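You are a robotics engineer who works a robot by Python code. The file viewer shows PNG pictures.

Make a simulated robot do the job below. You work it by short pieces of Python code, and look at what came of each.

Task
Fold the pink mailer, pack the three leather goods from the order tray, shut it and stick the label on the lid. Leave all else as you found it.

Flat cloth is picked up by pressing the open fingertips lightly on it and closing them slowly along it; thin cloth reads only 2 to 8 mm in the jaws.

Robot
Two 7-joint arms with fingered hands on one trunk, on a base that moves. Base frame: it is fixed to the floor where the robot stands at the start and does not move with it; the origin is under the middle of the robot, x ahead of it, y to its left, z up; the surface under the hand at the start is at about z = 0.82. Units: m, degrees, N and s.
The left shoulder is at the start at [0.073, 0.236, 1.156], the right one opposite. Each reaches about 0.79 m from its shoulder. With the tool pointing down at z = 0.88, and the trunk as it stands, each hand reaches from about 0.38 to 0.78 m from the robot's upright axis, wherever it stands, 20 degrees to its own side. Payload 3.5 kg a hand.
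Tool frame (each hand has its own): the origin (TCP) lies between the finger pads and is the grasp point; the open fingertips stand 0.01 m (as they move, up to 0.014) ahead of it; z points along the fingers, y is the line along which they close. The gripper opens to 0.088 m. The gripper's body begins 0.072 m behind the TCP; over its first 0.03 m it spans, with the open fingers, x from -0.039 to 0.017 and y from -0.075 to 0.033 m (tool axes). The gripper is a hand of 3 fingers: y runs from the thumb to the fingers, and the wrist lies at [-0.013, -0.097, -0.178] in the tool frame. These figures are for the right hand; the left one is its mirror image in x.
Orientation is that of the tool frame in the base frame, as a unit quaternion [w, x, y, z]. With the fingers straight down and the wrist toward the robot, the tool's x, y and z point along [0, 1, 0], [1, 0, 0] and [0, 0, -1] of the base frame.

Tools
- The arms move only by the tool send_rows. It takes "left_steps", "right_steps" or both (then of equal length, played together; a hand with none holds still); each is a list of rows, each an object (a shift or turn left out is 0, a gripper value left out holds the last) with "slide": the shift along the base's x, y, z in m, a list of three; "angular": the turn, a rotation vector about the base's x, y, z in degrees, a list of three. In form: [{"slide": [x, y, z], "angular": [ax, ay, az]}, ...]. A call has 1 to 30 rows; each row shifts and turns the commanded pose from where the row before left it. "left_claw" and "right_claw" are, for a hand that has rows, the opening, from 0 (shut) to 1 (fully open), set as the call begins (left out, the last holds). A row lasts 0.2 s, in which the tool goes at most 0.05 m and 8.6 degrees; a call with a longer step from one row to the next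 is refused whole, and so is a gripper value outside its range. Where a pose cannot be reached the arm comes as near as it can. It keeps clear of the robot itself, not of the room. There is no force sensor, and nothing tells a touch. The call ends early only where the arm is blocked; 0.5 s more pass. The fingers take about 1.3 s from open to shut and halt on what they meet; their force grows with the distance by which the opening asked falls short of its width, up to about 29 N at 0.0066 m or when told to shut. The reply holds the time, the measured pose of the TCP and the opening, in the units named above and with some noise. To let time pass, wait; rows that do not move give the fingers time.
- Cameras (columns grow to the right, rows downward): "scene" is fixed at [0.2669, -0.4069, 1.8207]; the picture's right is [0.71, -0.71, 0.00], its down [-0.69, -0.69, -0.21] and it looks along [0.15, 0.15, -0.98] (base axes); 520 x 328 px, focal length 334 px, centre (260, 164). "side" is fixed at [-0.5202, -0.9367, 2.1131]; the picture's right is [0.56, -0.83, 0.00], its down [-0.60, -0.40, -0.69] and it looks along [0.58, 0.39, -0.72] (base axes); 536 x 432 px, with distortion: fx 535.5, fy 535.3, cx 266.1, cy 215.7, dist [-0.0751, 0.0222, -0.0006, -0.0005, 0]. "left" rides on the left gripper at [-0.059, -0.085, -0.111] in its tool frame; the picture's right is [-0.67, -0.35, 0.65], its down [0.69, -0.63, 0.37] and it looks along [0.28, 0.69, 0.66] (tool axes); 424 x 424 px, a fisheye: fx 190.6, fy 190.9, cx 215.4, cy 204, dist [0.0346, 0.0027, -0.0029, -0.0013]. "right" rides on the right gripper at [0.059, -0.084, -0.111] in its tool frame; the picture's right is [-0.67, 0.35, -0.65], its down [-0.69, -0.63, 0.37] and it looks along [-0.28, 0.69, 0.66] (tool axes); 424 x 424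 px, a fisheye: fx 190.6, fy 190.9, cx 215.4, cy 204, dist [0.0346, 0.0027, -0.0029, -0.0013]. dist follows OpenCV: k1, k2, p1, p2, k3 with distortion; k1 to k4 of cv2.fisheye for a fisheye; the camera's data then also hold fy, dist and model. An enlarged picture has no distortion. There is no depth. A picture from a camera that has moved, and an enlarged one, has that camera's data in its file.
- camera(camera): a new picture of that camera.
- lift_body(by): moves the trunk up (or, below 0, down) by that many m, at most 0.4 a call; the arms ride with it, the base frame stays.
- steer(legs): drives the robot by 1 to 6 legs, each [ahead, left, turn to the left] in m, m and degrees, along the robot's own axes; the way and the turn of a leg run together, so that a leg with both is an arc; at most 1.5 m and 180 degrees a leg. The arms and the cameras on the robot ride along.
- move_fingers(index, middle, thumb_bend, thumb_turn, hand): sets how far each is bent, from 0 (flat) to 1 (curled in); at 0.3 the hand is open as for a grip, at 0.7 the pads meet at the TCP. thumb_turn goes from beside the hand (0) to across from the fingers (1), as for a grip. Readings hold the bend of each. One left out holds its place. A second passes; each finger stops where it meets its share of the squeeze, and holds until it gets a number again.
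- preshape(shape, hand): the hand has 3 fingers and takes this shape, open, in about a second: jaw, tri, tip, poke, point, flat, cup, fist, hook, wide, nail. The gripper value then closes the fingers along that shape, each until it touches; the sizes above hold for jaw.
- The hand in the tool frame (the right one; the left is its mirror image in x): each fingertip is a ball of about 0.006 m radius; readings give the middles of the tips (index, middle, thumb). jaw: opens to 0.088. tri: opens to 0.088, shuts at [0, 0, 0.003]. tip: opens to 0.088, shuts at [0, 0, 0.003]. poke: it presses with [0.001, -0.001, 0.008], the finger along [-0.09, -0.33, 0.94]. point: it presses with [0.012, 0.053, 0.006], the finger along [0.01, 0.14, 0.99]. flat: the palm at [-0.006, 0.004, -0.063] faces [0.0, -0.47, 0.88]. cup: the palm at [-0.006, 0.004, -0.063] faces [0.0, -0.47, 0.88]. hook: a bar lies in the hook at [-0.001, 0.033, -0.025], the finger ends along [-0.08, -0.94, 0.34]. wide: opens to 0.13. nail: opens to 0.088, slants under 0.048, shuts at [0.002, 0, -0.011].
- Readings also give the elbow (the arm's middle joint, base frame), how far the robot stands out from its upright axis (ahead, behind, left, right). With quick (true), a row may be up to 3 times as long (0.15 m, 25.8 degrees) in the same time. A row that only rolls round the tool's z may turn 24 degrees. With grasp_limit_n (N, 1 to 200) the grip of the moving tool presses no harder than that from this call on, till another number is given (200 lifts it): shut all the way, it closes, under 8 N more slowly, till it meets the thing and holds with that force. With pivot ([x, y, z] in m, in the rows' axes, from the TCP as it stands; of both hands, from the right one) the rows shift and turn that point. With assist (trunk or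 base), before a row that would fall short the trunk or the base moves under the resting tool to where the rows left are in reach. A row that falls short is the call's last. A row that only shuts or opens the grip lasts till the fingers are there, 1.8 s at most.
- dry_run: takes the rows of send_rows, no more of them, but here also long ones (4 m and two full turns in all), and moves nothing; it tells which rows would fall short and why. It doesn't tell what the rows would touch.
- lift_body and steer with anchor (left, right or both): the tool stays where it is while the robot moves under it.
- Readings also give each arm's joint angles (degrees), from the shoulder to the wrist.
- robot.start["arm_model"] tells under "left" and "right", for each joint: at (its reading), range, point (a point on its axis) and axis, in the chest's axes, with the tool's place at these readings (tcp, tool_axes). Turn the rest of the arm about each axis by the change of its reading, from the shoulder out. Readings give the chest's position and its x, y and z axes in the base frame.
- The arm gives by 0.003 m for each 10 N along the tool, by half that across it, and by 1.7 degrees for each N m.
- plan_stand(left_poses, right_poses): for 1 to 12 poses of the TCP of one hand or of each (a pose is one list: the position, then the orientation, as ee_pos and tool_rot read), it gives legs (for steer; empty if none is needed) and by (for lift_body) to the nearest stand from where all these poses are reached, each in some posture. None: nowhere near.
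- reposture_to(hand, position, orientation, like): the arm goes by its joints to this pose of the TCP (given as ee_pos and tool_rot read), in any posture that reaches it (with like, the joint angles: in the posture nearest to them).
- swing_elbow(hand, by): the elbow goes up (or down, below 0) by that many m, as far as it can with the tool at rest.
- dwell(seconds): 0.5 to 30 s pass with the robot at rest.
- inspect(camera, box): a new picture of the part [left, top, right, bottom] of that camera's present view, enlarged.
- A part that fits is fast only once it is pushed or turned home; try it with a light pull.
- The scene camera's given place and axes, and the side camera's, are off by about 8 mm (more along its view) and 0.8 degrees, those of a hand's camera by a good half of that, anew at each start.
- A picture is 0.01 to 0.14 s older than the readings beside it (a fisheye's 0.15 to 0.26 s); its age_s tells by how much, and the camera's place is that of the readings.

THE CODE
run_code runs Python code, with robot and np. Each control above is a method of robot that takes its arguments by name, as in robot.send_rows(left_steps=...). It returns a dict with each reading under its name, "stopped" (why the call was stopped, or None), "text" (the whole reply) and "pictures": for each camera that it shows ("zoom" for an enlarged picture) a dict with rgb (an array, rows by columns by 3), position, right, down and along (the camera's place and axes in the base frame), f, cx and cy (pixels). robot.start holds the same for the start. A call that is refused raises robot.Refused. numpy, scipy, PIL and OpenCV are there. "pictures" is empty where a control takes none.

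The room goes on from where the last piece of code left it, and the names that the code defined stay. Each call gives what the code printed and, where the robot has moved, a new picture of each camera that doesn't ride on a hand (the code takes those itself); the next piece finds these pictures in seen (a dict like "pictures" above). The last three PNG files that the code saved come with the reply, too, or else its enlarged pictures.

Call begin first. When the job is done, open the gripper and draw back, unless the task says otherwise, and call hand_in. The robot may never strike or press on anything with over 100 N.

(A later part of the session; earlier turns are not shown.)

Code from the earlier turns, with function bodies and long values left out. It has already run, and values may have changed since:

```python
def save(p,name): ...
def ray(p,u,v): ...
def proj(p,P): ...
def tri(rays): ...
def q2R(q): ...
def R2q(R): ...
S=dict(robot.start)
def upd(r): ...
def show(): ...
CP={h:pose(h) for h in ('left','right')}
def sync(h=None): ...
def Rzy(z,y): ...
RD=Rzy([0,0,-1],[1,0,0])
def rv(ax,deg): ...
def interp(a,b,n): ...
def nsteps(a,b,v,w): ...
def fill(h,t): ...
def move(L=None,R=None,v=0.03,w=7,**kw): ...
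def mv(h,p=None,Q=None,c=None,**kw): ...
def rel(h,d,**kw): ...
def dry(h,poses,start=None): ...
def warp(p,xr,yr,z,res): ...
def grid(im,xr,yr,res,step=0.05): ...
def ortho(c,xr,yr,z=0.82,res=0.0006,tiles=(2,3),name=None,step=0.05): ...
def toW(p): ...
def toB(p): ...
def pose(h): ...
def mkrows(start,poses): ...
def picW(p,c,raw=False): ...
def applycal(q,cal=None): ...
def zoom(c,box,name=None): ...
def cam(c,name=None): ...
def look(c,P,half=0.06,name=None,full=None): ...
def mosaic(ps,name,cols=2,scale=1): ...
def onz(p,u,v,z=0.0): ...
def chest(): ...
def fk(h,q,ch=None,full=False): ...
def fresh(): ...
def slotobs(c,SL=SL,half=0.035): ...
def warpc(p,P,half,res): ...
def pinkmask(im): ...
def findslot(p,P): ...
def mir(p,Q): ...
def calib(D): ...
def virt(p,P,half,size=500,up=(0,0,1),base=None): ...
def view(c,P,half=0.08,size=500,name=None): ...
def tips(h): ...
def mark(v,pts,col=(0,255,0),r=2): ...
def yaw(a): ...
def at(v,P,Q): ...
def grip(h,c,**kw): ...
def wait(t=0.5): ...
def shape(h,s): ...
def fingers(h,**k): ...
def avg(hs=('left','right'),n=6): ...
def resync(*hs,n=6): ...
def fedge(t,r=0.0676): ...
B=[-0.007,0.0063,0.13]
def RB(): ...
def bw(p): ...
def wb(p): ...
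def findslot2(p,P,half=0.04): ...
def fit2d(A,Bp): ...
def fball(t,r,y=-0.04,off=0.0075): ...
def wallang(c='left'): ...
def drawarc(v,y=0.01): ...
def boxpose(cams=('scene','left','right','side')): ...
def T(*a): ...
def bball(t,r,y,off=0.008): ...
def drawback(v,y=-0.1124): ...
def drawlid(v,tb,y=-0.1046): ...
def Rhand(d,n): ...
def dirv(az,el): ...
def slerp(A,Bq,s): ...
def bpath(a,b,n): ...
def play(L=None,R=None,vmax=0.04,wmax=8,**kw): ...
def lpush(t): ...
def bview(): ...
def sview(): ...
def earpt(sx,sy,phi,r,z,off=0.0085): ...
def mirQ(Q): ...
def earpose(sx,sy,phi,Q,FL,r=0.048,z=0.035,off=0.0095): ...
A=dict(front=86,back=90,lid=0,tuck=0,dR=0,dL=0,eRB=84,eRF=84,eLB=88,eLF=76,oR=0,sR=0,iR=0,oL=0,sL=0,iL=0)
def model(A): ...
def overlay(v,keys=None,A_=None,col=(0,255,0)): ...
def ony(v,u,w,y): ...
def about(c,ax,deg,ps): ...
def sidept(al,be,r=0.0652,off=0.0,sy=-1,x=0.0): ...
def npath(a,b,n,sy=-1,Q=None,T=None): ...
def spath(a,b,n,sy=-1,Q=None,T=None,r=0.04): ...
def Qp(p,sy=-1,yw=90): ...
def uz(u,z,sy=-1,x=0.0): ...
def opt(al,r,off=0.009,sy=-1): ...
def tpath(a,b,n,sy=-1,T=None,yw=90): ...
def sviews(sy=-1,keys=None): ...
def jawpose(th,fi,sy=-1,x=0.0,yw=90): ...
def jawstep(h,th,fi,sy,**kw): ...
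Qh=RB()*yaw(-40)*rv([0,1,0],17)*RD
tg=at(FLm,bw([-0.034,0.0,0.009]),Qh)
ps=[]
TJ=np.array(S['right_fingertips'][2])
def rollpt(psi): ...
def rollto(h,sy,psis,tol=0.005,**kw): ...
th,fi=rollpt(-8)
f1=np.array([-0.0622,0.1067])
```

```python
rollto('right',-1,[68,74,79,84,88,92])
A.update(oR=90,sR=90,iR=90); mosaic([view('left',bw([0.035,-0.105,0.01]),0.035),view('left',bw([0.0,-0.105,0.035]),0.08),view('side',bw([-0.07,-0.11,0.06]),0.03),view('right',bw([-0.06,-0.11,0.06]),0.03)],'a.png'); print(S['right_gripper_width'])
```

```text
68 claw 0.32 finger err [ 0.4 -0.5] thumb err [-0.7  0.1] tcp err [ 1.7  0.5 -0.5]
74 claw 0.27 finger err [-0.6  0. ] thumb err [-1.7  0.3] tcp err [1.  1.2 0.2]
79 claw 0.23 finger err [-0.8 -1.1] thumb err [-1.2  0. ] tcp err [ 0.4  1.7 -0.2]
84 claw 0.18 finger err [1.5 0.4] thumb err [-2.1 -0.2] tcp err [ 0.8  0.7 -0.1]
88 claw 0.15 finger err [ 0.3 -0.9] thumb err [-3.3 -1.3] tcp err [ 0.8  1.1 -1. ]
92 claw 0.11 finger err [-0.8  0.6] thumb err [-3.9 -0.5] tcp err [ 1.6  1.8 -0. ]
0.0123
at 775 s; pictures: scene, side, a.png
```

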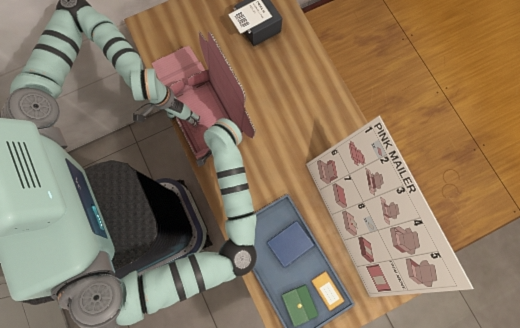

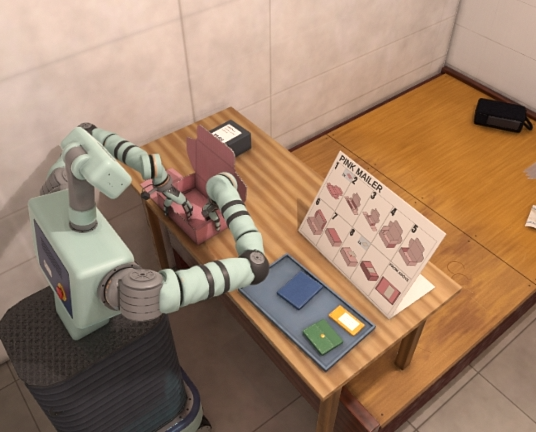

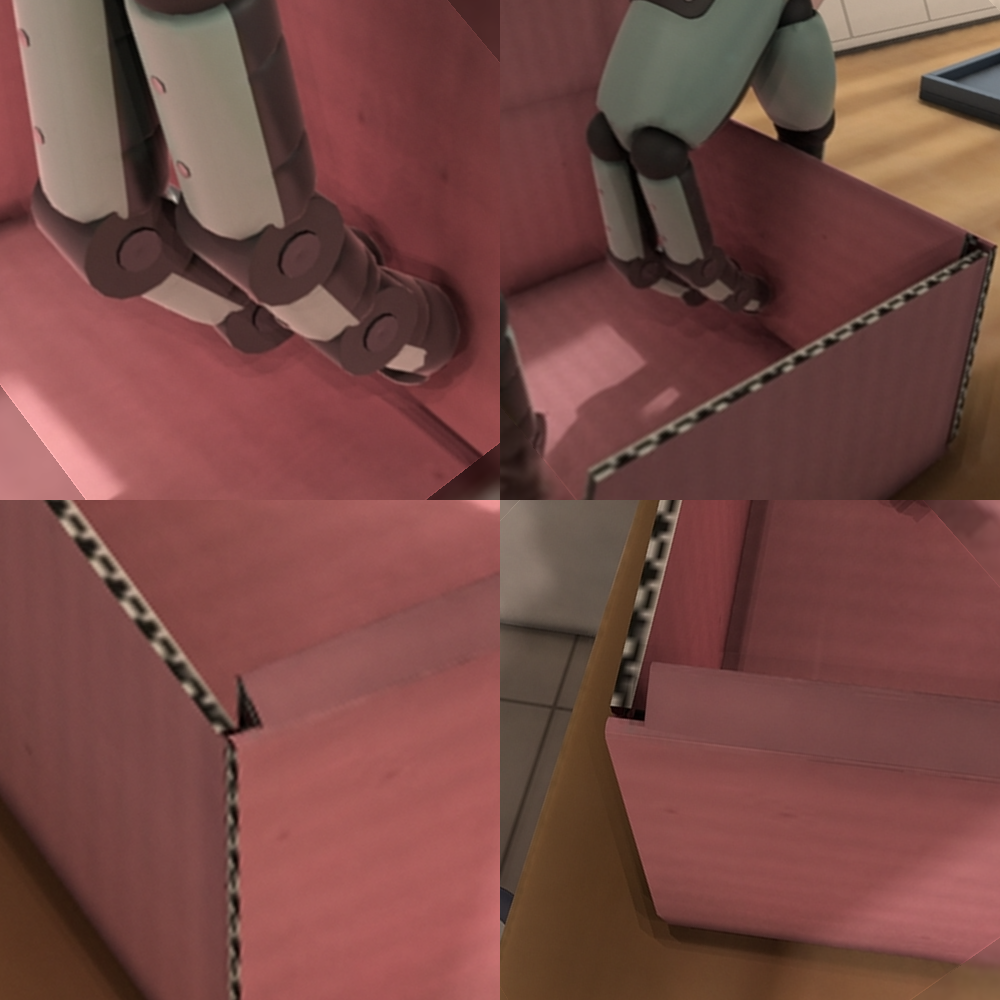

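```python
grip('right',0.0,grasp_limit_n=20); wait(); print(S['right_gripper_width'],wb(tips('right')))
rel('right',[0,0,-0.002],v=0.002); wait(); print(S['right_gripper_width'])
ps=[view('side',bw([-0.07,-0.11,0.06]),0.03)]
rel('right',[0,0,0.002],v=0.002,quiet=True)
for c in (0.2,0.32,0.45): grip('right',c)
wait(1)
ps+=[view('side',bw([-0.07,-0.11,0.06]),0.03),overlay(view('left',bw([0.0,-0.105,0.035]),0.08),['oR','iR']),overlay(view('right',bw([-0.04,-0.11,0.05]),0.06),['oR','iR'])]
mosaic(ps,'a.png')
```

```text
0.009 [[-0.0024 -0.1035  0.0225]
 [ 0.0108 -0.1026  0.0221]
 [ 0.0016 -0.1197  0.0275]]
right at [-0.0714 -0.0651  0.0266] err mm [1.8 1.8 1.6] deg [ 0.6 -0.1 -0.1] w 0.009
0.0089
at 783 s; pictures: scene, side, a.png
```

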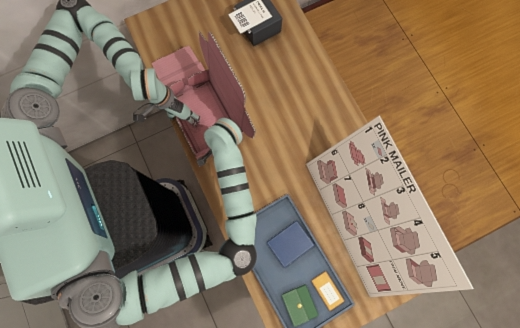

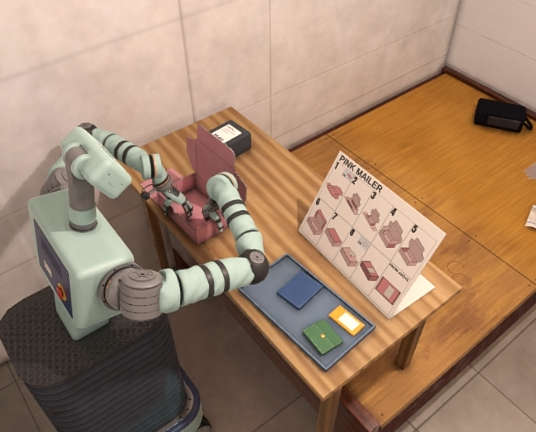

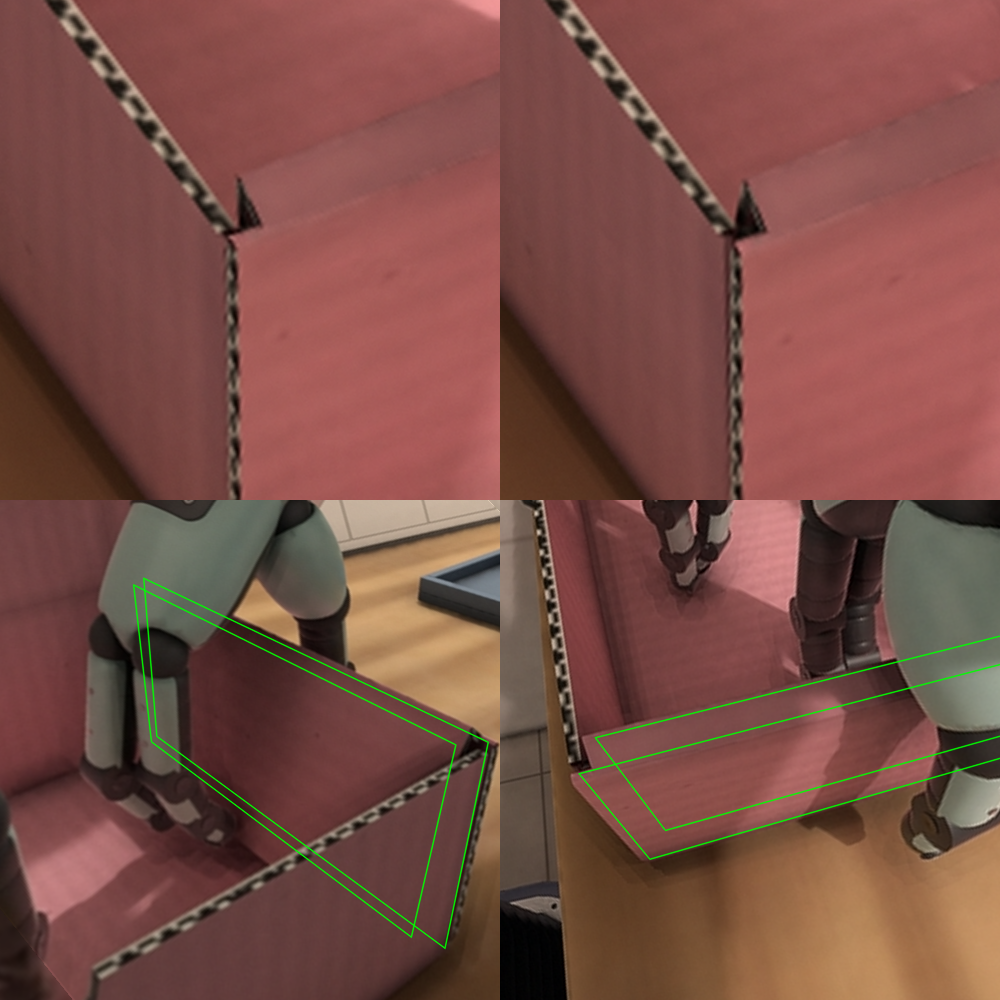

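```python
p,Q=CP['right']; mv('right',bw([0,-0.112,0.04]),Qp(0),v=0.01,w=4); grip('right',0.5,grasp_limit_n=200); rel('right',[0,0,0.075],v=0.02); mv('right',bw([-0.01,-0.2,0.15]))
fingers('left',thumb_bend=0.3); rel('left',[0,0,0.02],v=0.008); rel('left',[0,0,0.07]); grip('left',1.0)
mv('left',bw([-0.01,0.10,0.13]),RB()*yaw(-70)*RD); wait()
mosaic([view('left',bw([0.039,-0.107,0.005]),0.03),view('left',bw([-0.039,-0.107,0.005]),0.03),overlay(view('left',bw([0.0,-0.105,0.035]),0.1),['front','back','base']),overlay(view('scene',bw([0,0,0.04]),0.2),['front','back','base','oL','iL'])],'a.png')
```

```text
right at [-0.0719 -0.0673  0.0394] err mm [ 1.3 -0.7 -0.6] deg [ 0.5  0.1 -0.1] w 0.0392
right at [-0.0725 -0.0662  0.1145] err mm [ 0.7  0.4 -0.5] deg [ 0.4 -0.1  0.1] w 0.0437
right at [-0.08   -0.1538  0.1489] err mm [ 0.2  1.1 -1.1] deg [0.3 0.1 0.1] w 0.0437
left bend [0.31, 0.31, 0.33, 0.98] tips [[-0.0049, 0.0506, 0.0016], [0.0091, 0.049, 0.0044], [0.0026, -0.05, 0.0007]]
left at [-0.1497  0.0709  0.0417] err mm [ 0.8 -0.4  1.1] deg [0.1 0.3 0. ] w 0.0849
left at [-0.1509  0.0721  0.1111] err mm [-0.3  0.8  0.5] deg [0.1 0.3 0. ] w 0.0849
left at [-0.0879  0.1441  0.131 ] err mm [ 2.6 -0.8  1. ] deg [ 0.1  0.4 -0.1] w 0.0795
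at 795 s; pictures: scene, side, a.png
```

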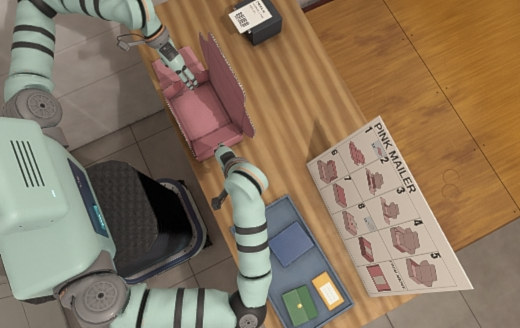

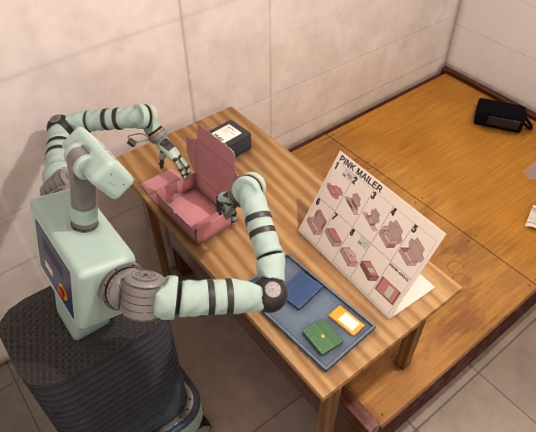

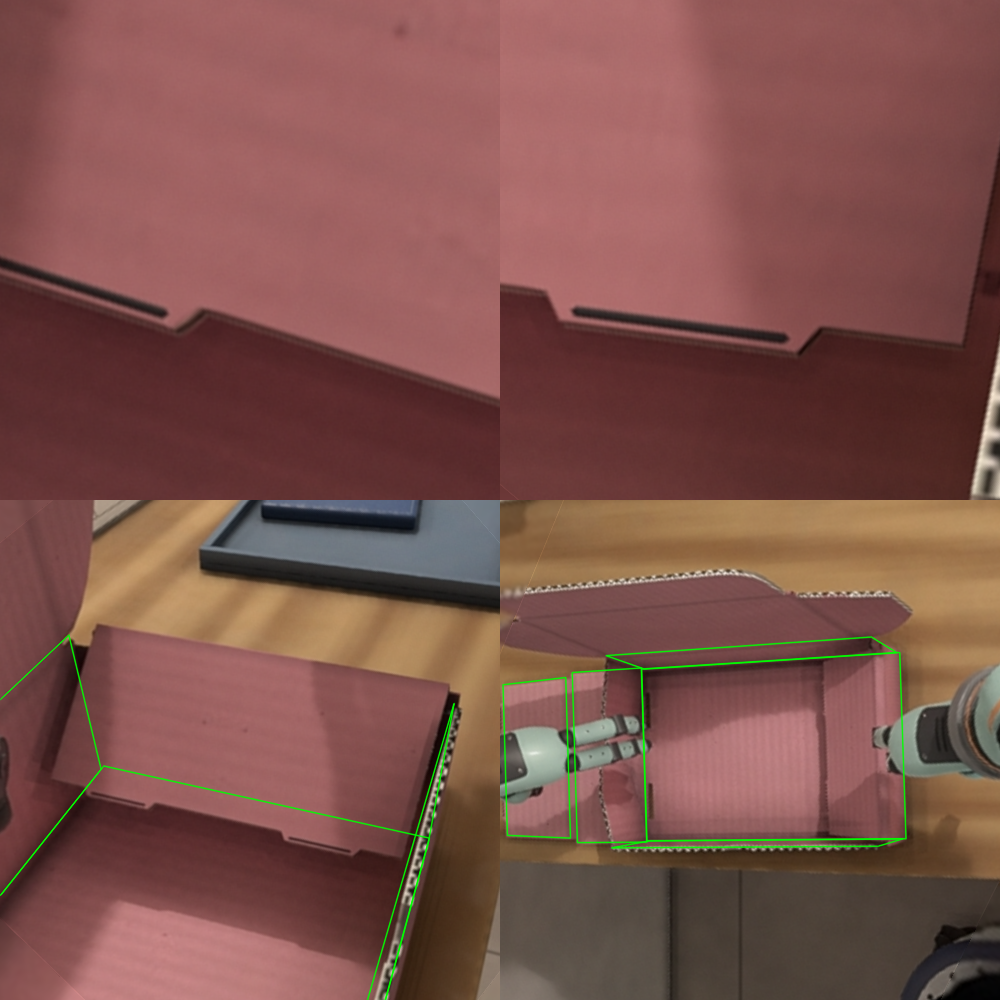

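```python
A.update(oR=84,sR=55,iR=88,front=87)
shape('left','fist'); print(S['left_fingertips'],S['left_bend'])
mosaic([overlay(view('side',bw([-0.06,-0.1,0.045]),0.06),['oR','iR','front']),overlay(view('right',bw([-0.03,-0.11,0.05]),0.08),['oR','iR','front']),mark(view('right',CP['left'][0]+[0,0,0.04],0.08),[CP['left'][0]]),mark(view('side',CP['left'][0]+[0,0,0.04],0.08),[CP['left'][0]])],'a.png')
```

```text
[[-0.0052, -0.0044, -0.0482], [0.0079, -0.006, -0.0487], [-0.0174, 0.0156, -0.0166]] [0.99, 1.0, 0.86, 0.84]
at 799 s; pictures: scene, side, a.png
```

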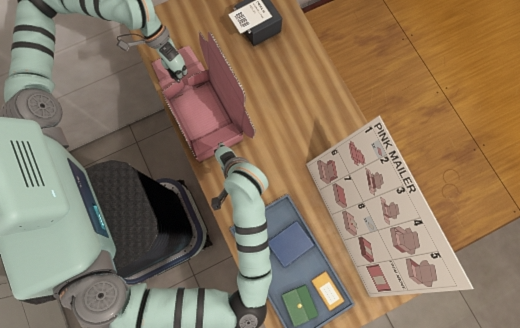

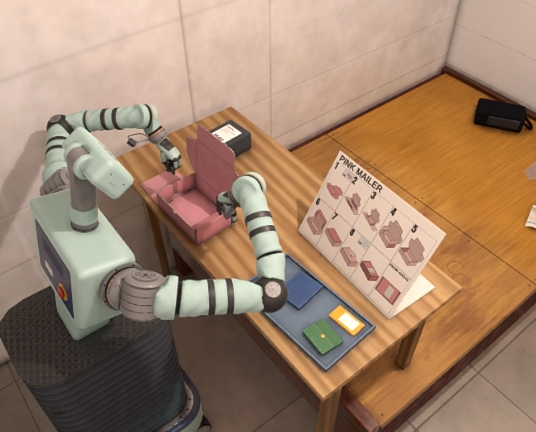

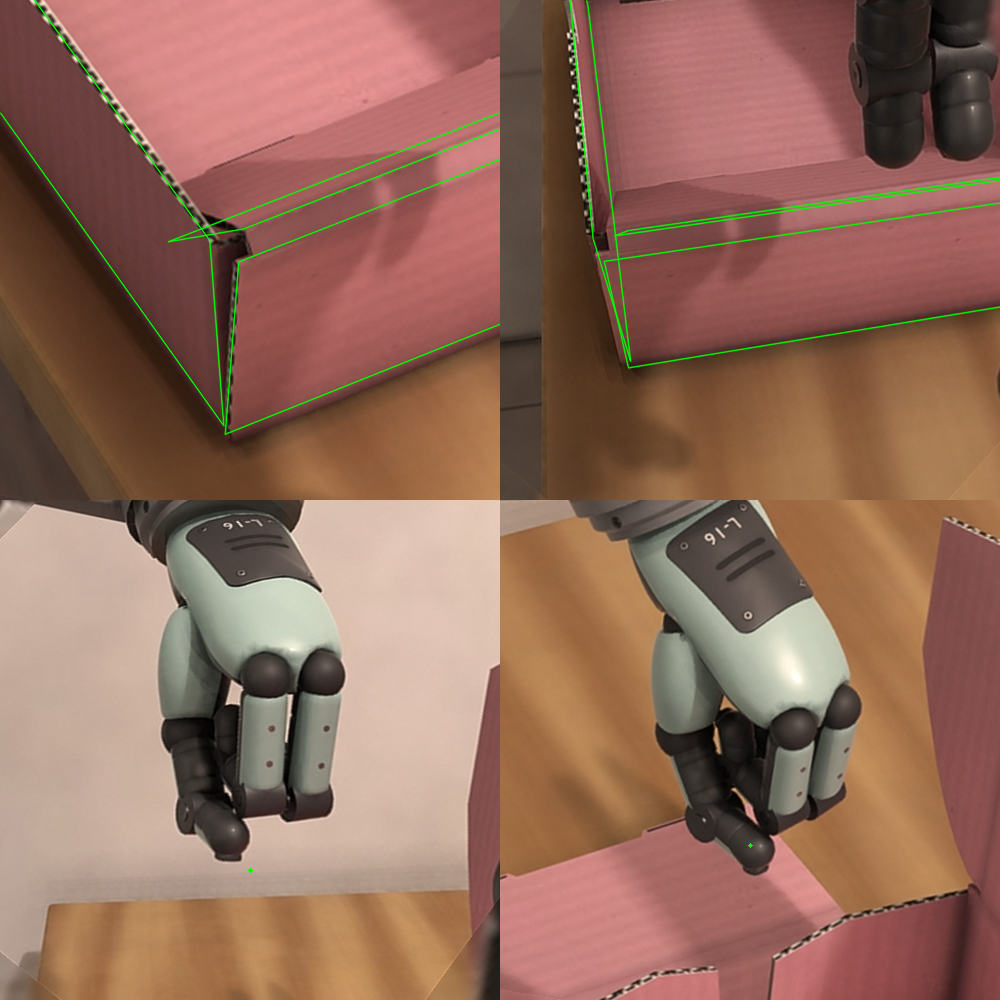

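```python
shape('left','jaw'); grip('left',1.0)
Ql=RB()*yaw(-68)*rv([0,1,0],-1.5)*RD
mv('left',bw([-0.015,0.04,0.115]),Ql); mv('left',bw([-0.015,0.04,0.025])); mv('left',bw([-0.015,0.04,0.007]),v=0.005)
th,fi=rollpt(22); t,c=jawpose((0.021,0.036),fi+[0.004,0.003],-1,x=0.014)
move(R=(t[0]+[0,0,0.075],t[1]),rc=c,grasp_limit_n=12); move(R=t,v=0.012); wait(); print(wb(tips('right')))
jawstep('right',(0.014,0.035),fi+[0.002,0.001],-1,x=0.014)
ok=rollto('right',-1,[25,35,45,53,60,67,74,80,86,92],x=0.014)
if ok:
    mv('right',bw([0.014,-0.1118,0.026]),Qp(4),v=0.005,w=3); grip('right',0.0,grasp_limit_n=12); wait(); print(S['right_gripper_width'],wb(tips('right')))
mosaic([view('side',bw([-0.07,-0.11,0.06]),0.03),view('left',bw([-0.039,-0.107,0.005]),0.03)],'a.png')
```

```text
left at [-0.0928  0.0841  0.1154] err mm [ 0.7 -0.7  0.4] deg [0.  0.2 0. ] w 0.0881
left at [-0.0932  0.0838  0.0252] err mm [ 0.2 -0.9  0.2] deg [ 0.   0.3 -0.2] w 0.0881
left at [-0.0924  0.083   0.011 ] err mm [ 1.  -1.8  4. ] deg [-0.2 -0.  -0.1] w 0.0875
right at [-0.0586 -0.0527  0.1273] err mm [ 0.9  3.8 -0.3] deg [ 0.2  0.1 -0.1] w 0.0634
right at [-0.0579 -0.0559  0.0532] err mm [1.6 0.6 0.6] deg [ 0.2 -0.  -0. ] w 0.0634
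[[ 0.0099 -0.0662  0.0639]
 [ 0.0239 -0.0652  0.0646]
 [ 0.0155 -0.1356  0.0368]]
25 claw 0.6 finger err [0.3 1. ] thumb err [2.4 1.1] tcp err [2.  0.1 1.6]
35 claw 0.55 finger err [-1.  -0.7] thumb err [ 0.8 -1.2] tcp err [ 1.1  0.7 -0.4]
45 claw 0.49 finger err [-0.7 -1.1] thumb err [ 1. -1.] tcp err [ 1.8  1.4 -0.6]
53 claw 0.43 finger err [ 1.3 -0.7] thumb err [-1.9 -0.2] tcp err [3.2 1.6 0.1]
60 claw 0.38 finger err [-1.2  0.1] thumb err [-0.3  0.5] tcp err [1.6 1.4 0.7]
67 claw 0.33 finger err [ 0.3 -0.7] thumb err [-1.8 -0.2] tcp err [ 1.   1.5 -0.1]
74 claw 0.27 finger err [ 1.6 -1.6] thumb err [-0.3 -0.9] tcp err [ 1.1  0.5 -1.4]
80 claw 0.22 finger err [ 0.7 -0.6] thumb err [-0.3  0.1] tcp err [ 1.3  1.1 -0.2]
86 claw 0.16 finger err [ 1.5 -1.1] thumb err [-0.4 -0.1] tcp err [-0.4  0.7 -0.7]
92 claw 0.11 finger err [0.9 1.3] thumb err [-3.3  1.1] tcp err [0.1 0.7 0.1]
right at [-0.058  -0.0658  0.0264] err mm [1.2 0.2 0.4] deg [ 0.2  0.3 -0.2] w 0.0102
0.0084 [[ 0.0091 -0.104   0.0243]
 [ 0.024  -0.104   0.0233]
 [ 0.0152 -0.1199  0.0254]]
at 829 s; pictures: scene, side, a.png
```

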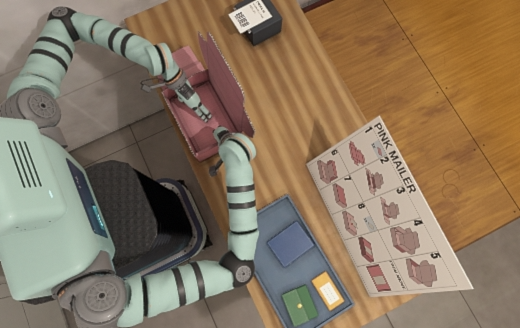

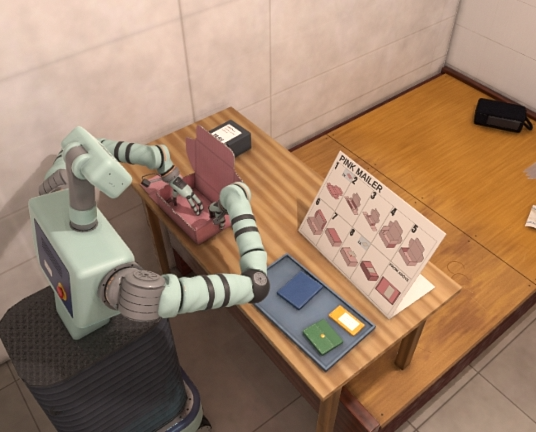

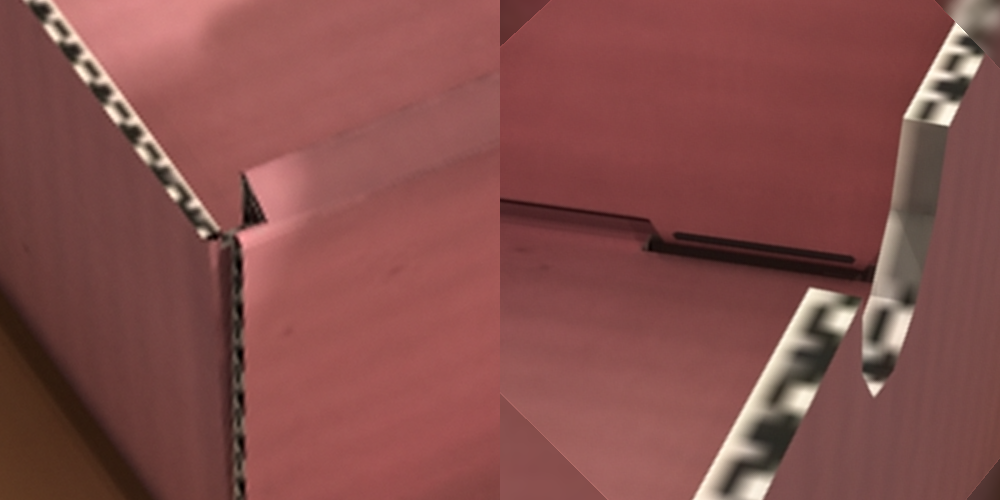

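```python
rel('left',[0,0,0.025],v=0.008); rel('left',[0,0,0.075]); grip('left',0.0); wait(); print(S['left_fingertips'])
Qk=RB()*yaw(-88)*RD
tg=[(bw([-0.046,-0.04,0.11]),Qk),(bw([-0.046,-0.1095,0.10]),Qk),(bw([-0.046,-0.1095,0.075]),Qk)]
print(dry('left',tg))
play(L=tg[:2],vmax=0.02,wmax=5); resync('left',n=1); move(L=(bw([-0.046,-0.1095,0.092]),Qk),v=0.005); wait(); print(wb(tips('left')))
mosaic([view('side',bw([-0.046,-0.11,0.075]),0.04),view('right',bw([-0.046,-0.11,0.075]),0.035),view('left',bw([-0.046,-0.11,0.075]),0.035)],'a.png',cols=3)
```

```text
left at [-0.0936  0.0849  0.0329] err mm [-0.2  0.1  0.9] deg [ 0.1  0.1 -0.2] w 0.0834
left at [-0.0921  0.085   0.108 ] err mm [1.3 0.2 1. ] deg [ 0.1  0.1 -0.2] w 0.0834
[[-0.005, -0.0019, 0.0018], [0.0084, -0.0001, 0.0019], [0.0018, -0.0001, -0.0005]]
every row is in reach
left fingertips at the last pose, as now bent (base frame): [[0.312, -0.119, 0.894], [0.325, -0.124, 0.893], [0.319, -0.123, 0.895]]
left at [-0.119  -0.0651  0.0987] err mm [ 0.2  0.6 -1.3] deg [ 0.1  0.5 -0.1] w 0.0
left resync mm [0.9 0.2 0. ] sd [0. 0. 0.]
left at [-0.1193 -0.0675  0.0917] err mm [ 0.  -1.8 -0.3] deg [-0.1 -0.  -0.1] w 0.0
[[-0.0512 -0.1096  0.0899]
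 [-0.0378 -0.1109  0.0898]
 [-0.0444 -0.1112  0.0922]]
at 842 s; pictures: scene, side, a.png
```

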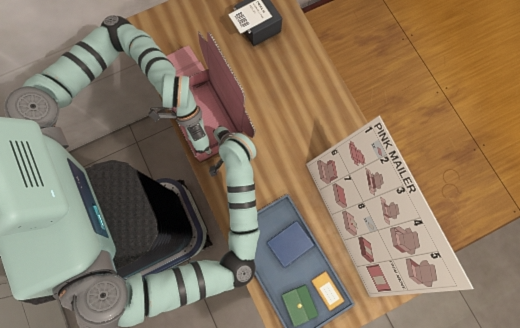

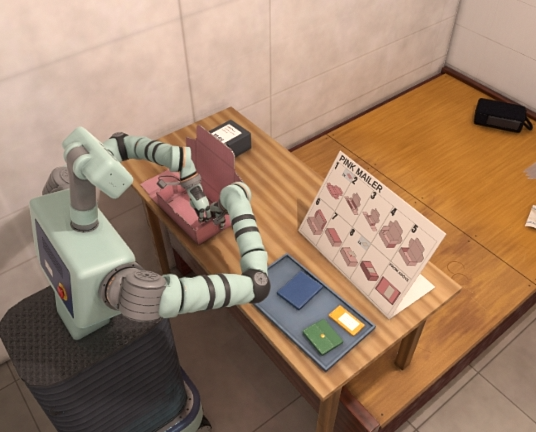

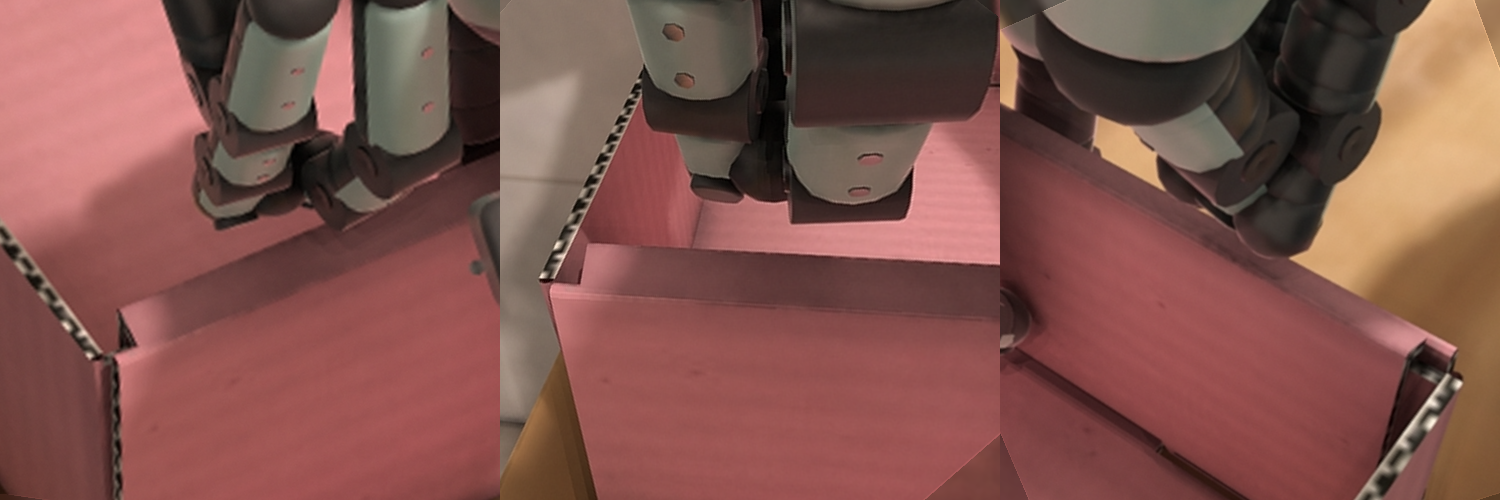

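```python
ps=[]
for z in (0.083,0.080,0.077,0.074):
    move(L=(bw([-0.046,-0.1085,z]),Qk),v=0.003,quiet=True); wait(); print(z,wb(pose('left')[0]),wb(tips('left'))[:,1:].ravel(),S['right_gripper_width'])
    if z<0.082: ps.append(view('left',bw([-0.035,-0.107,0.005]),0.028))
ps.append(view('side',bw([-0.06,-0.11,0.07]),0.03)); mosaic(ps,'a.png')
```

```text
0.083 [-0.0462 -0.1099  0.0842] [-0.1081  0.0824 -0.1095  0.0823 -0.1097  0.0847] 0.008
0.08 [-0.0449 -0.1099  0.0814] [-0.1082  0.0796 -0.1087  0.0795 -0.1097  0.0819] 0.0084
0.077 [-0.0463 -0.1094  0.08  ] [-0.1065  0.0772 -0.1084  0.0788 -0.1092  0.0805] 0.0084
0.074 [-0.0464 -0.1095  0.0798] [-0.1066  0.077  -0.1085  0.0786 -0.1093  0.0803] 0.0084
at 846 s; pictures: scene, side, a.png
```

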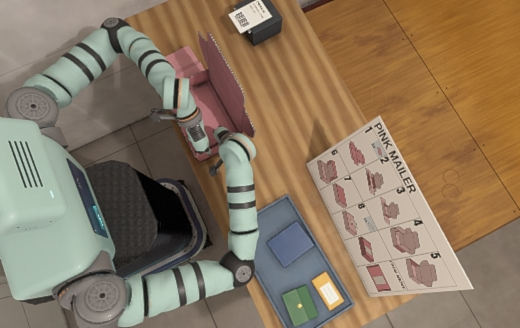

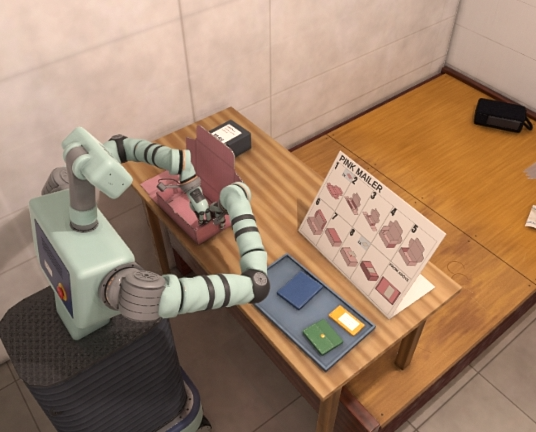

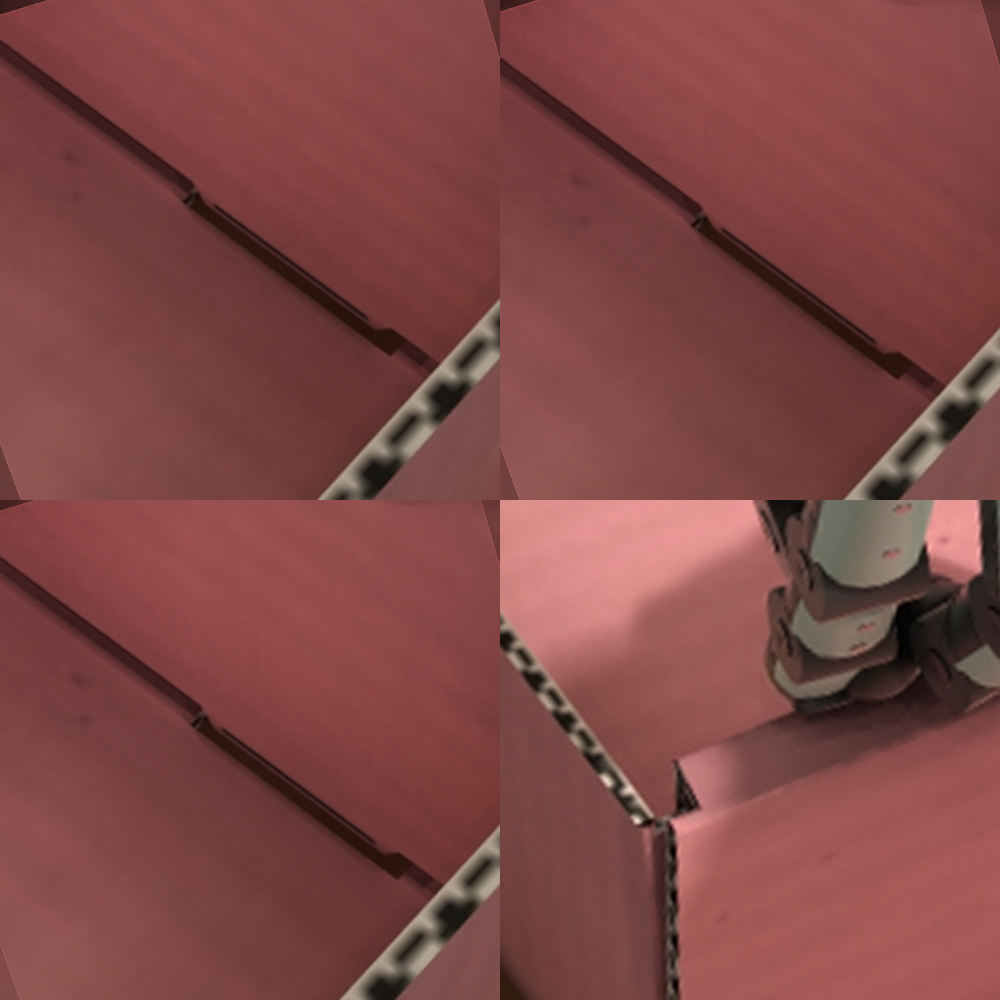

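```python
grip('right',0.115,grasp_limit_n=6); wait(); print(S['right_gripper_width'])
ps=[view('left',bw([-0.035,-0.107,0.005]),0.028)]
for z in (0.072,0.070):
    move(L=(bw([-0.046,-0.1088,z]),Qk),v=0.003,quiet=True); wait(); print(z,wb(pose('left')[0]),wb(tips('left'))[:,1:].ravel(),S['right_gripper_width'])
    ps.append(view('left',bw([-0.035,-0.107,0.005]),0.028))
ps.append(view('right',bw([-0.055,-0.11,0.07]),0.025)); mosaic(ps,'a.png')
```

```text
0.0091
0.072 [-0.0456 -0.1083  0.078 ] [-0.1054  0.0752 -0.1073  0.0769 -0.1082  0.0785] 0.0117
0.07 [-0.0457 -0.1083  0.078 ] [-0.1053  0.0751 -0.1073  0.0769 -0.1081  0.0785] 0.0101
at 850 s; pictures: scene, side, a.png
```

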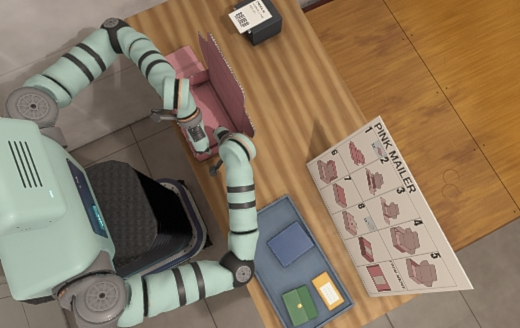

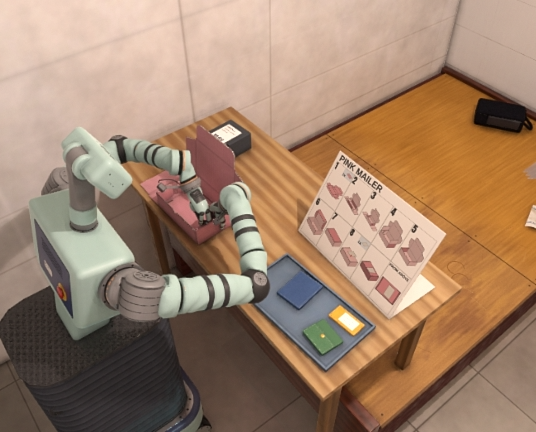

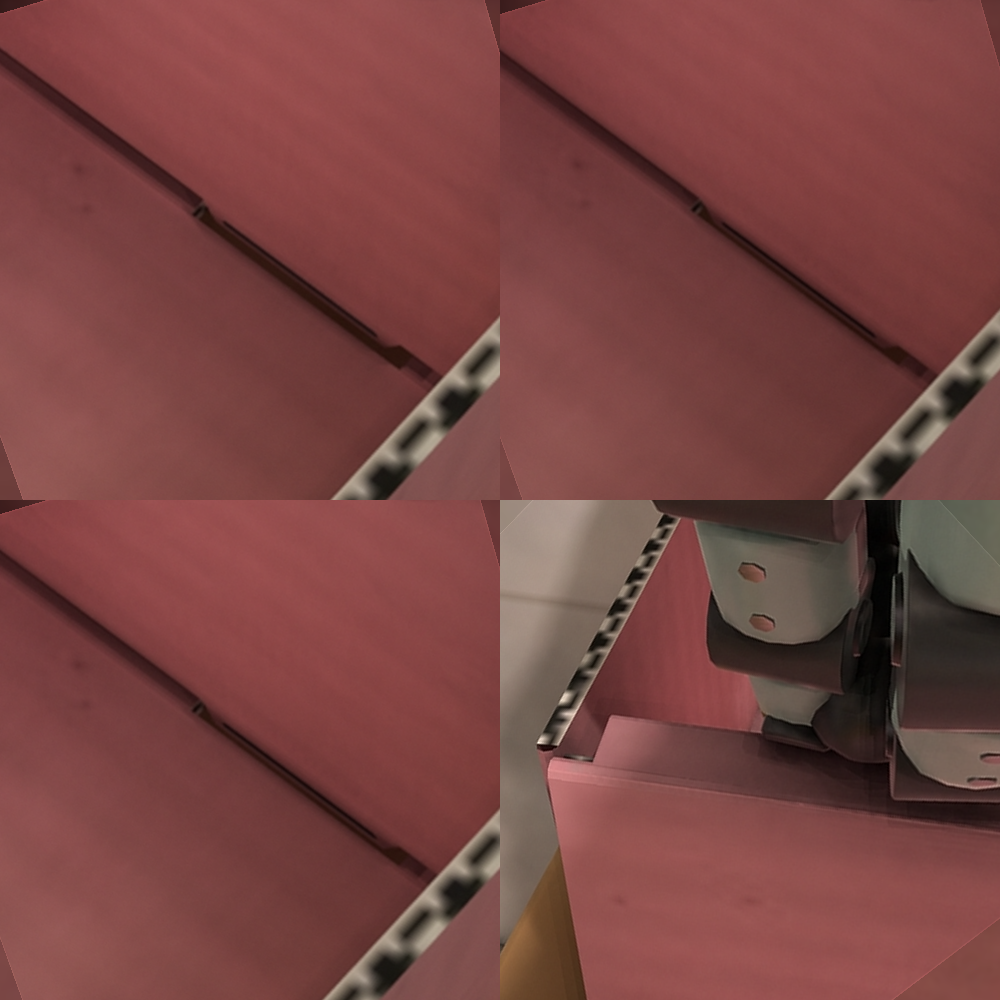

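```python
ps=[]
for z in (0.067,0.064):
    move(L=(bw([-0.046,-0.1098,z]),Qk),v=0.003,quiet=True); wait(); print(z,wb(pose('left')[0]),wb(tips('left'))[:,1:].ravel(),S['right_gripper_width'])
    ps.append(view('left',bw([-0.035,-0.107,0.005]),0.028))
ps+=[view('right',bw([-0.055,-0.11,0.07]),0.025),view('side',bw([-0.06,-0.11,0.07]),0.03)]; mosaic(ps,'a.png')
```

```text
0.067 [-0.0446 -0.1104  0.0767] [-0.1075  0.0738 -0.1095  0.0756 -0.1103  0.0772] 0.0094
0.064 [-0.0461 -0.1117  0.0766] [-0.1088  0.0737 -0.1107  0.0755 -0.1116  0.0771] 0.0121
at 852 s; pictures: scene, side, a.png
```

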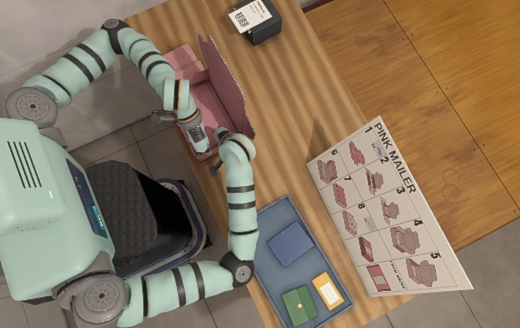

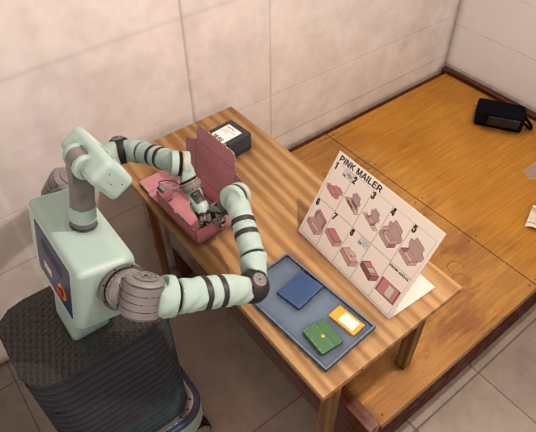

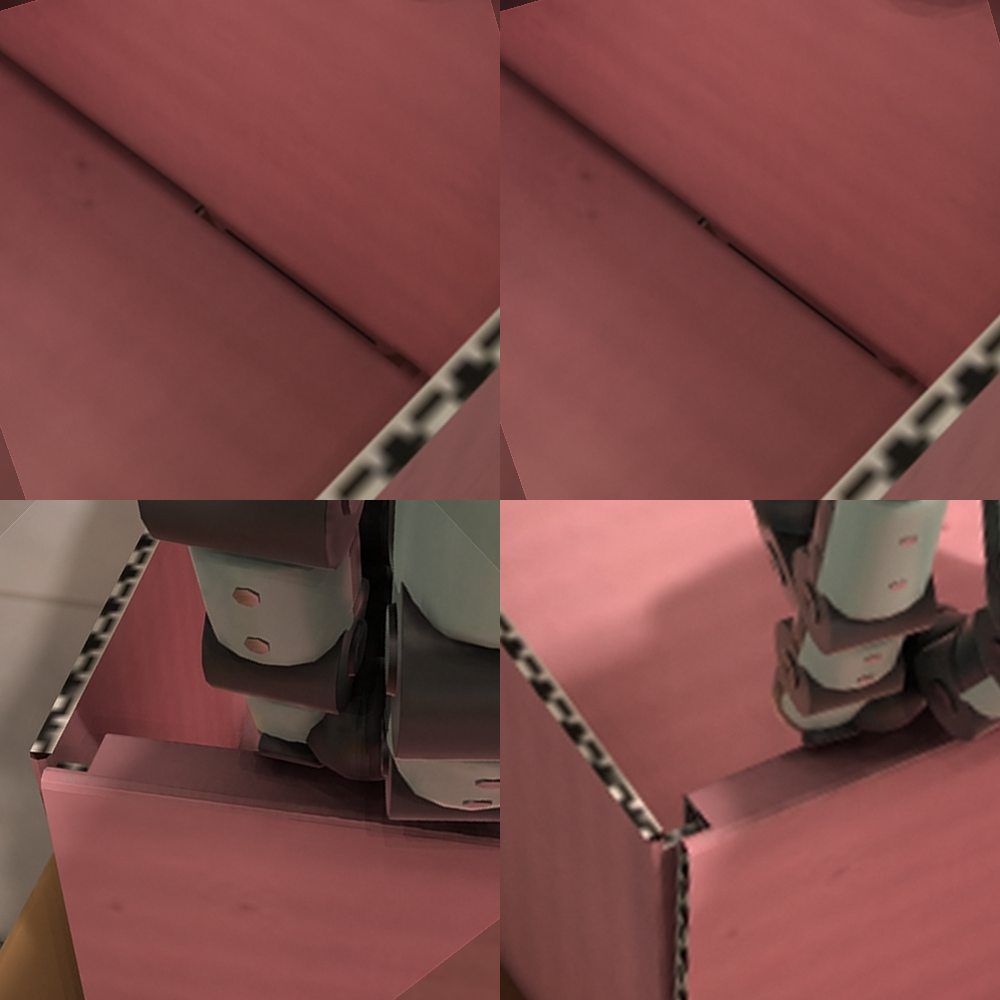

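```python
move(L=(bw([-0.046,-0.1088,0.071]),Qk),v=0.003,quiet=True)
grip('right',0.3,grasp_limit_n=200); grip('right',0.55); wait()
move(L=(bw([-0.046,-0.1088,0.095]),Qk),v=0.004,quiet=True); wait(2)
ps=[view('left',bw([-0.035,-0.107,0.005]),0.028),view('side',bw([-0.06,-0.11,0.07]),0.03),view('left',bw([-0.0,-0.107,0.03]),0.08),view('right',bw([-0.04,-0.11,0.05]),0.06)]; mosaic(ps,'a.png')
```

```text
at 860 s; pictures: scene, side, a.png
```

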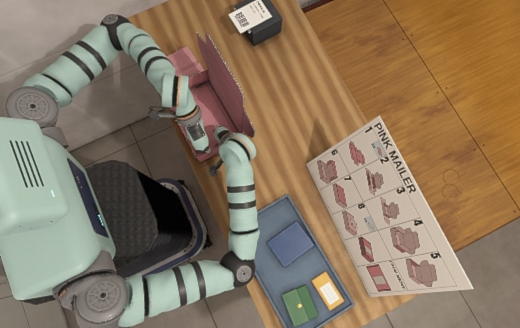

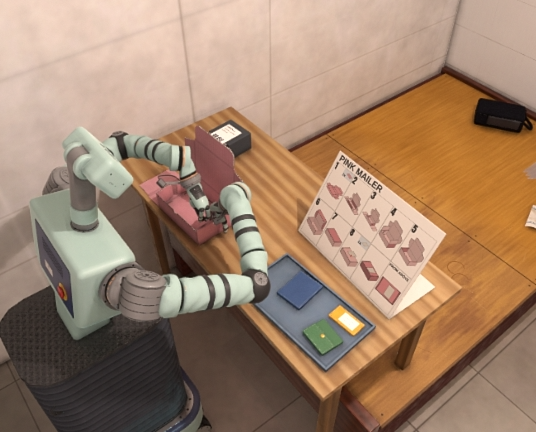

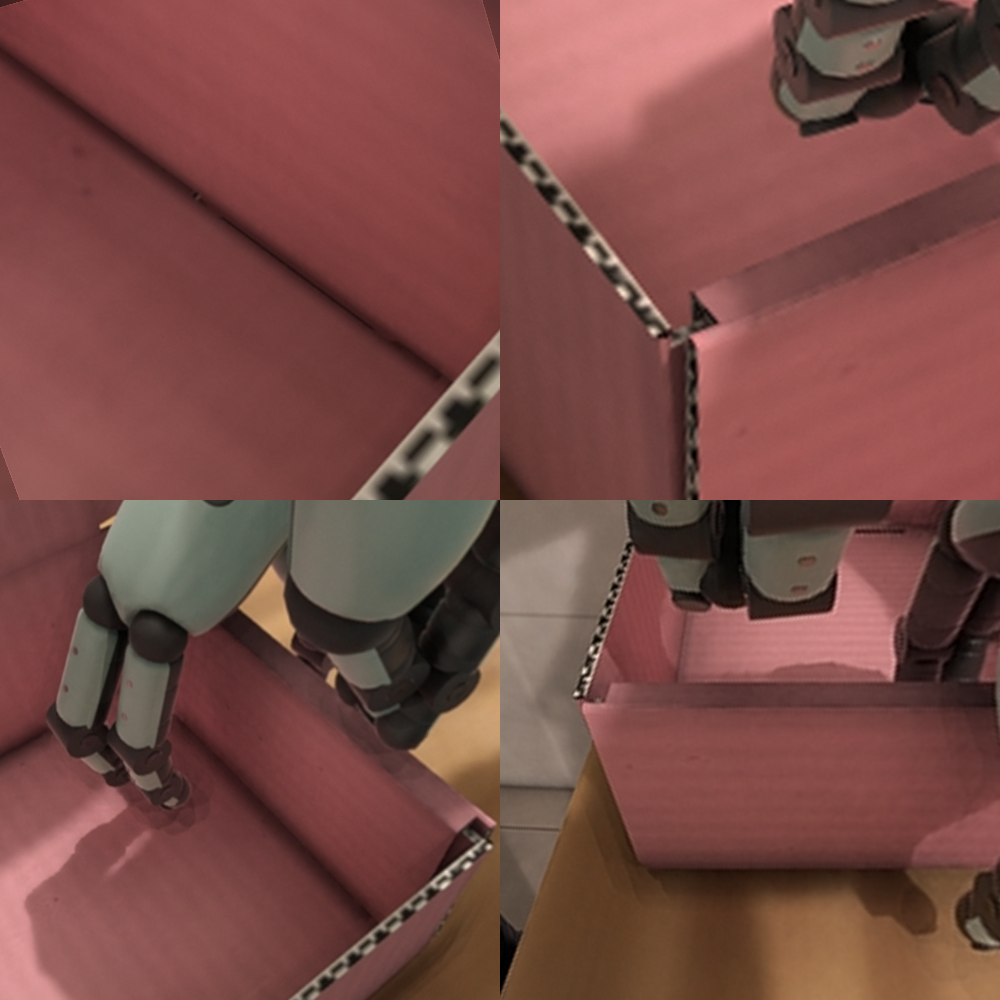

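```python
for k in ['TH','TJ','FT','KEY','A','B','SLB','HP']: print(k,globals()[k])
move(L=(CP['left'][0]+[0,0,0.06],None),R=(CP['right'][0]+[0,0,0.05],None),v=0.015)
move(L=(CP['left'][0]+[0,0,0.02],None),R=(CP['right'][0]+[0,0,0.07],None),v=0.03)
show()
```

```text
TH [ 0.0011 -0.0212 -0.0108]
TJ [-0.0001 -0.0495  0.0013]
FT [ 0.      0.0804 -0.0143]
KEY [[  0.  36.]
 [  2.  58.]
 [ 20.  67.]
 [ 36.  84.]
 [ 55.  90.]
 [ 75.  98.]
 [ 92. 106.]]
A {'front': 87, 'back': 84, 'lid': -2, 'tuck': 0, 'dR': 0, 'dL': 0, 'eRB': 91, 'eRF': 87, 'eLB': 88, 'eLF': 76, 'oR': 84, 'sR': 55, 'iR': 88, 'oL': 0, 'sL': 0, 'iL': 0}
B [-0.07704858078456045, 0.04530431023567974, 1.9670748570330494]
SLB [[ 0.039   0.1086  0.0027]
 [-0.039   0.1086  0.0027]
 [ 0.039  -0.1086  0.0027]
 [-0.039  -0.1086  0.0027]]
HP {'cam': [0.059, -0.084, -0.111], 'flange': [-0.013, -0.055, -0.12], 'wrist': [-0.013, -0.097, -0.178], 'idx': [0.009, 0.082, -0.02], 'th': [0.033, 0.048, -0.039]}
left at [-0.1183 -0.0655  0.1554] err mm [ 0.9 -0.5  0.4] deg [-0.1  0.1  0. ] w 0.0
right at [-0.0574 -0.0661  0.0752] err mm [ 1.8 -0.2 -0.8] deg [ 0.1  0.2 -0.2] w 0.0483
left at [-0.1181 -0.0666  0.1757] err mm [ 1.2 -1.6  0.7] deg [-0.1 -0.  -0.1] w 0.0
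right at [-0.058 -0.066  0.144] err mm [ 1.2 -0.  -2. ] deg [ 0.1  0.2 -0.2] w 0.0483
left [-0.1181 -0.0666  0.1757] x [1.   0.07 0.  ] y [ 0.07 -1.    0.  ] z [ 0. -0. -1.] w 0.0 jaw 
   j [84.8, 54.4, -45.2, 118.6, 123.8, -86.3, 21.2] elb [0.3739, 0.2385, 1.0791]
right [-0.058 -0.066  0.144] x [-1.   -0.03  0.  ] y [-0.03  1.   -0.07] z [-0.   -0.07 -1.  ] w 0.0483 jaw 
   j [87.2, 34.5, -47.5, 95.2, 120.5, -96.0, 12.3] elb [0.1813, -0.4285, 1.0474]
t 862.0 stopped None base [-0.0892, -0.0204, -18.8] chest [-0.0527, -0.0337, 1.082]
at 862 s; pictures: scene, side
```

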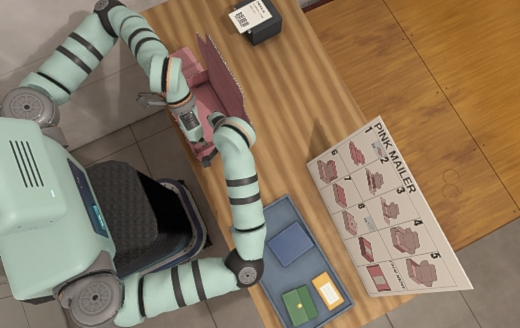

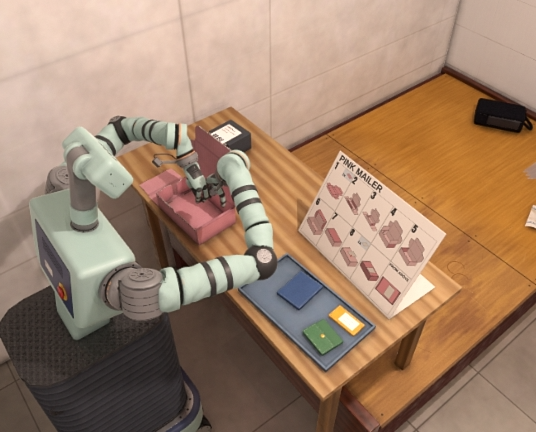

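```python
move(L=(np.array([-0.13,0.06,0.22]),None),R=(np.array([-0.08,-0.16,0.2]),None))
wait()
A.update(oR=90,sR=90,iR=90)
vs=[overlay(view(c,bw([0,0.03,0.04]),0.2,600),['base','front','back','eLB','eLF','oL','iL','oR']) for c in ('scene','side','left','right')]
mosaic(vs,'a.png')
```

```text
left at [-0.1295  0.0584  0.2224] err mm [ 0.5 -1.6  2.4] deg [ 0.1 -0.3  0. ] w 0.0
right at [-0.0788 -0.1585  0.2013] err mm [1.2 1.5 1.3] deg [ 0.3  0.1 -0.2] w 0.0484
at 864 s; pictures: scene, side, a.png
```

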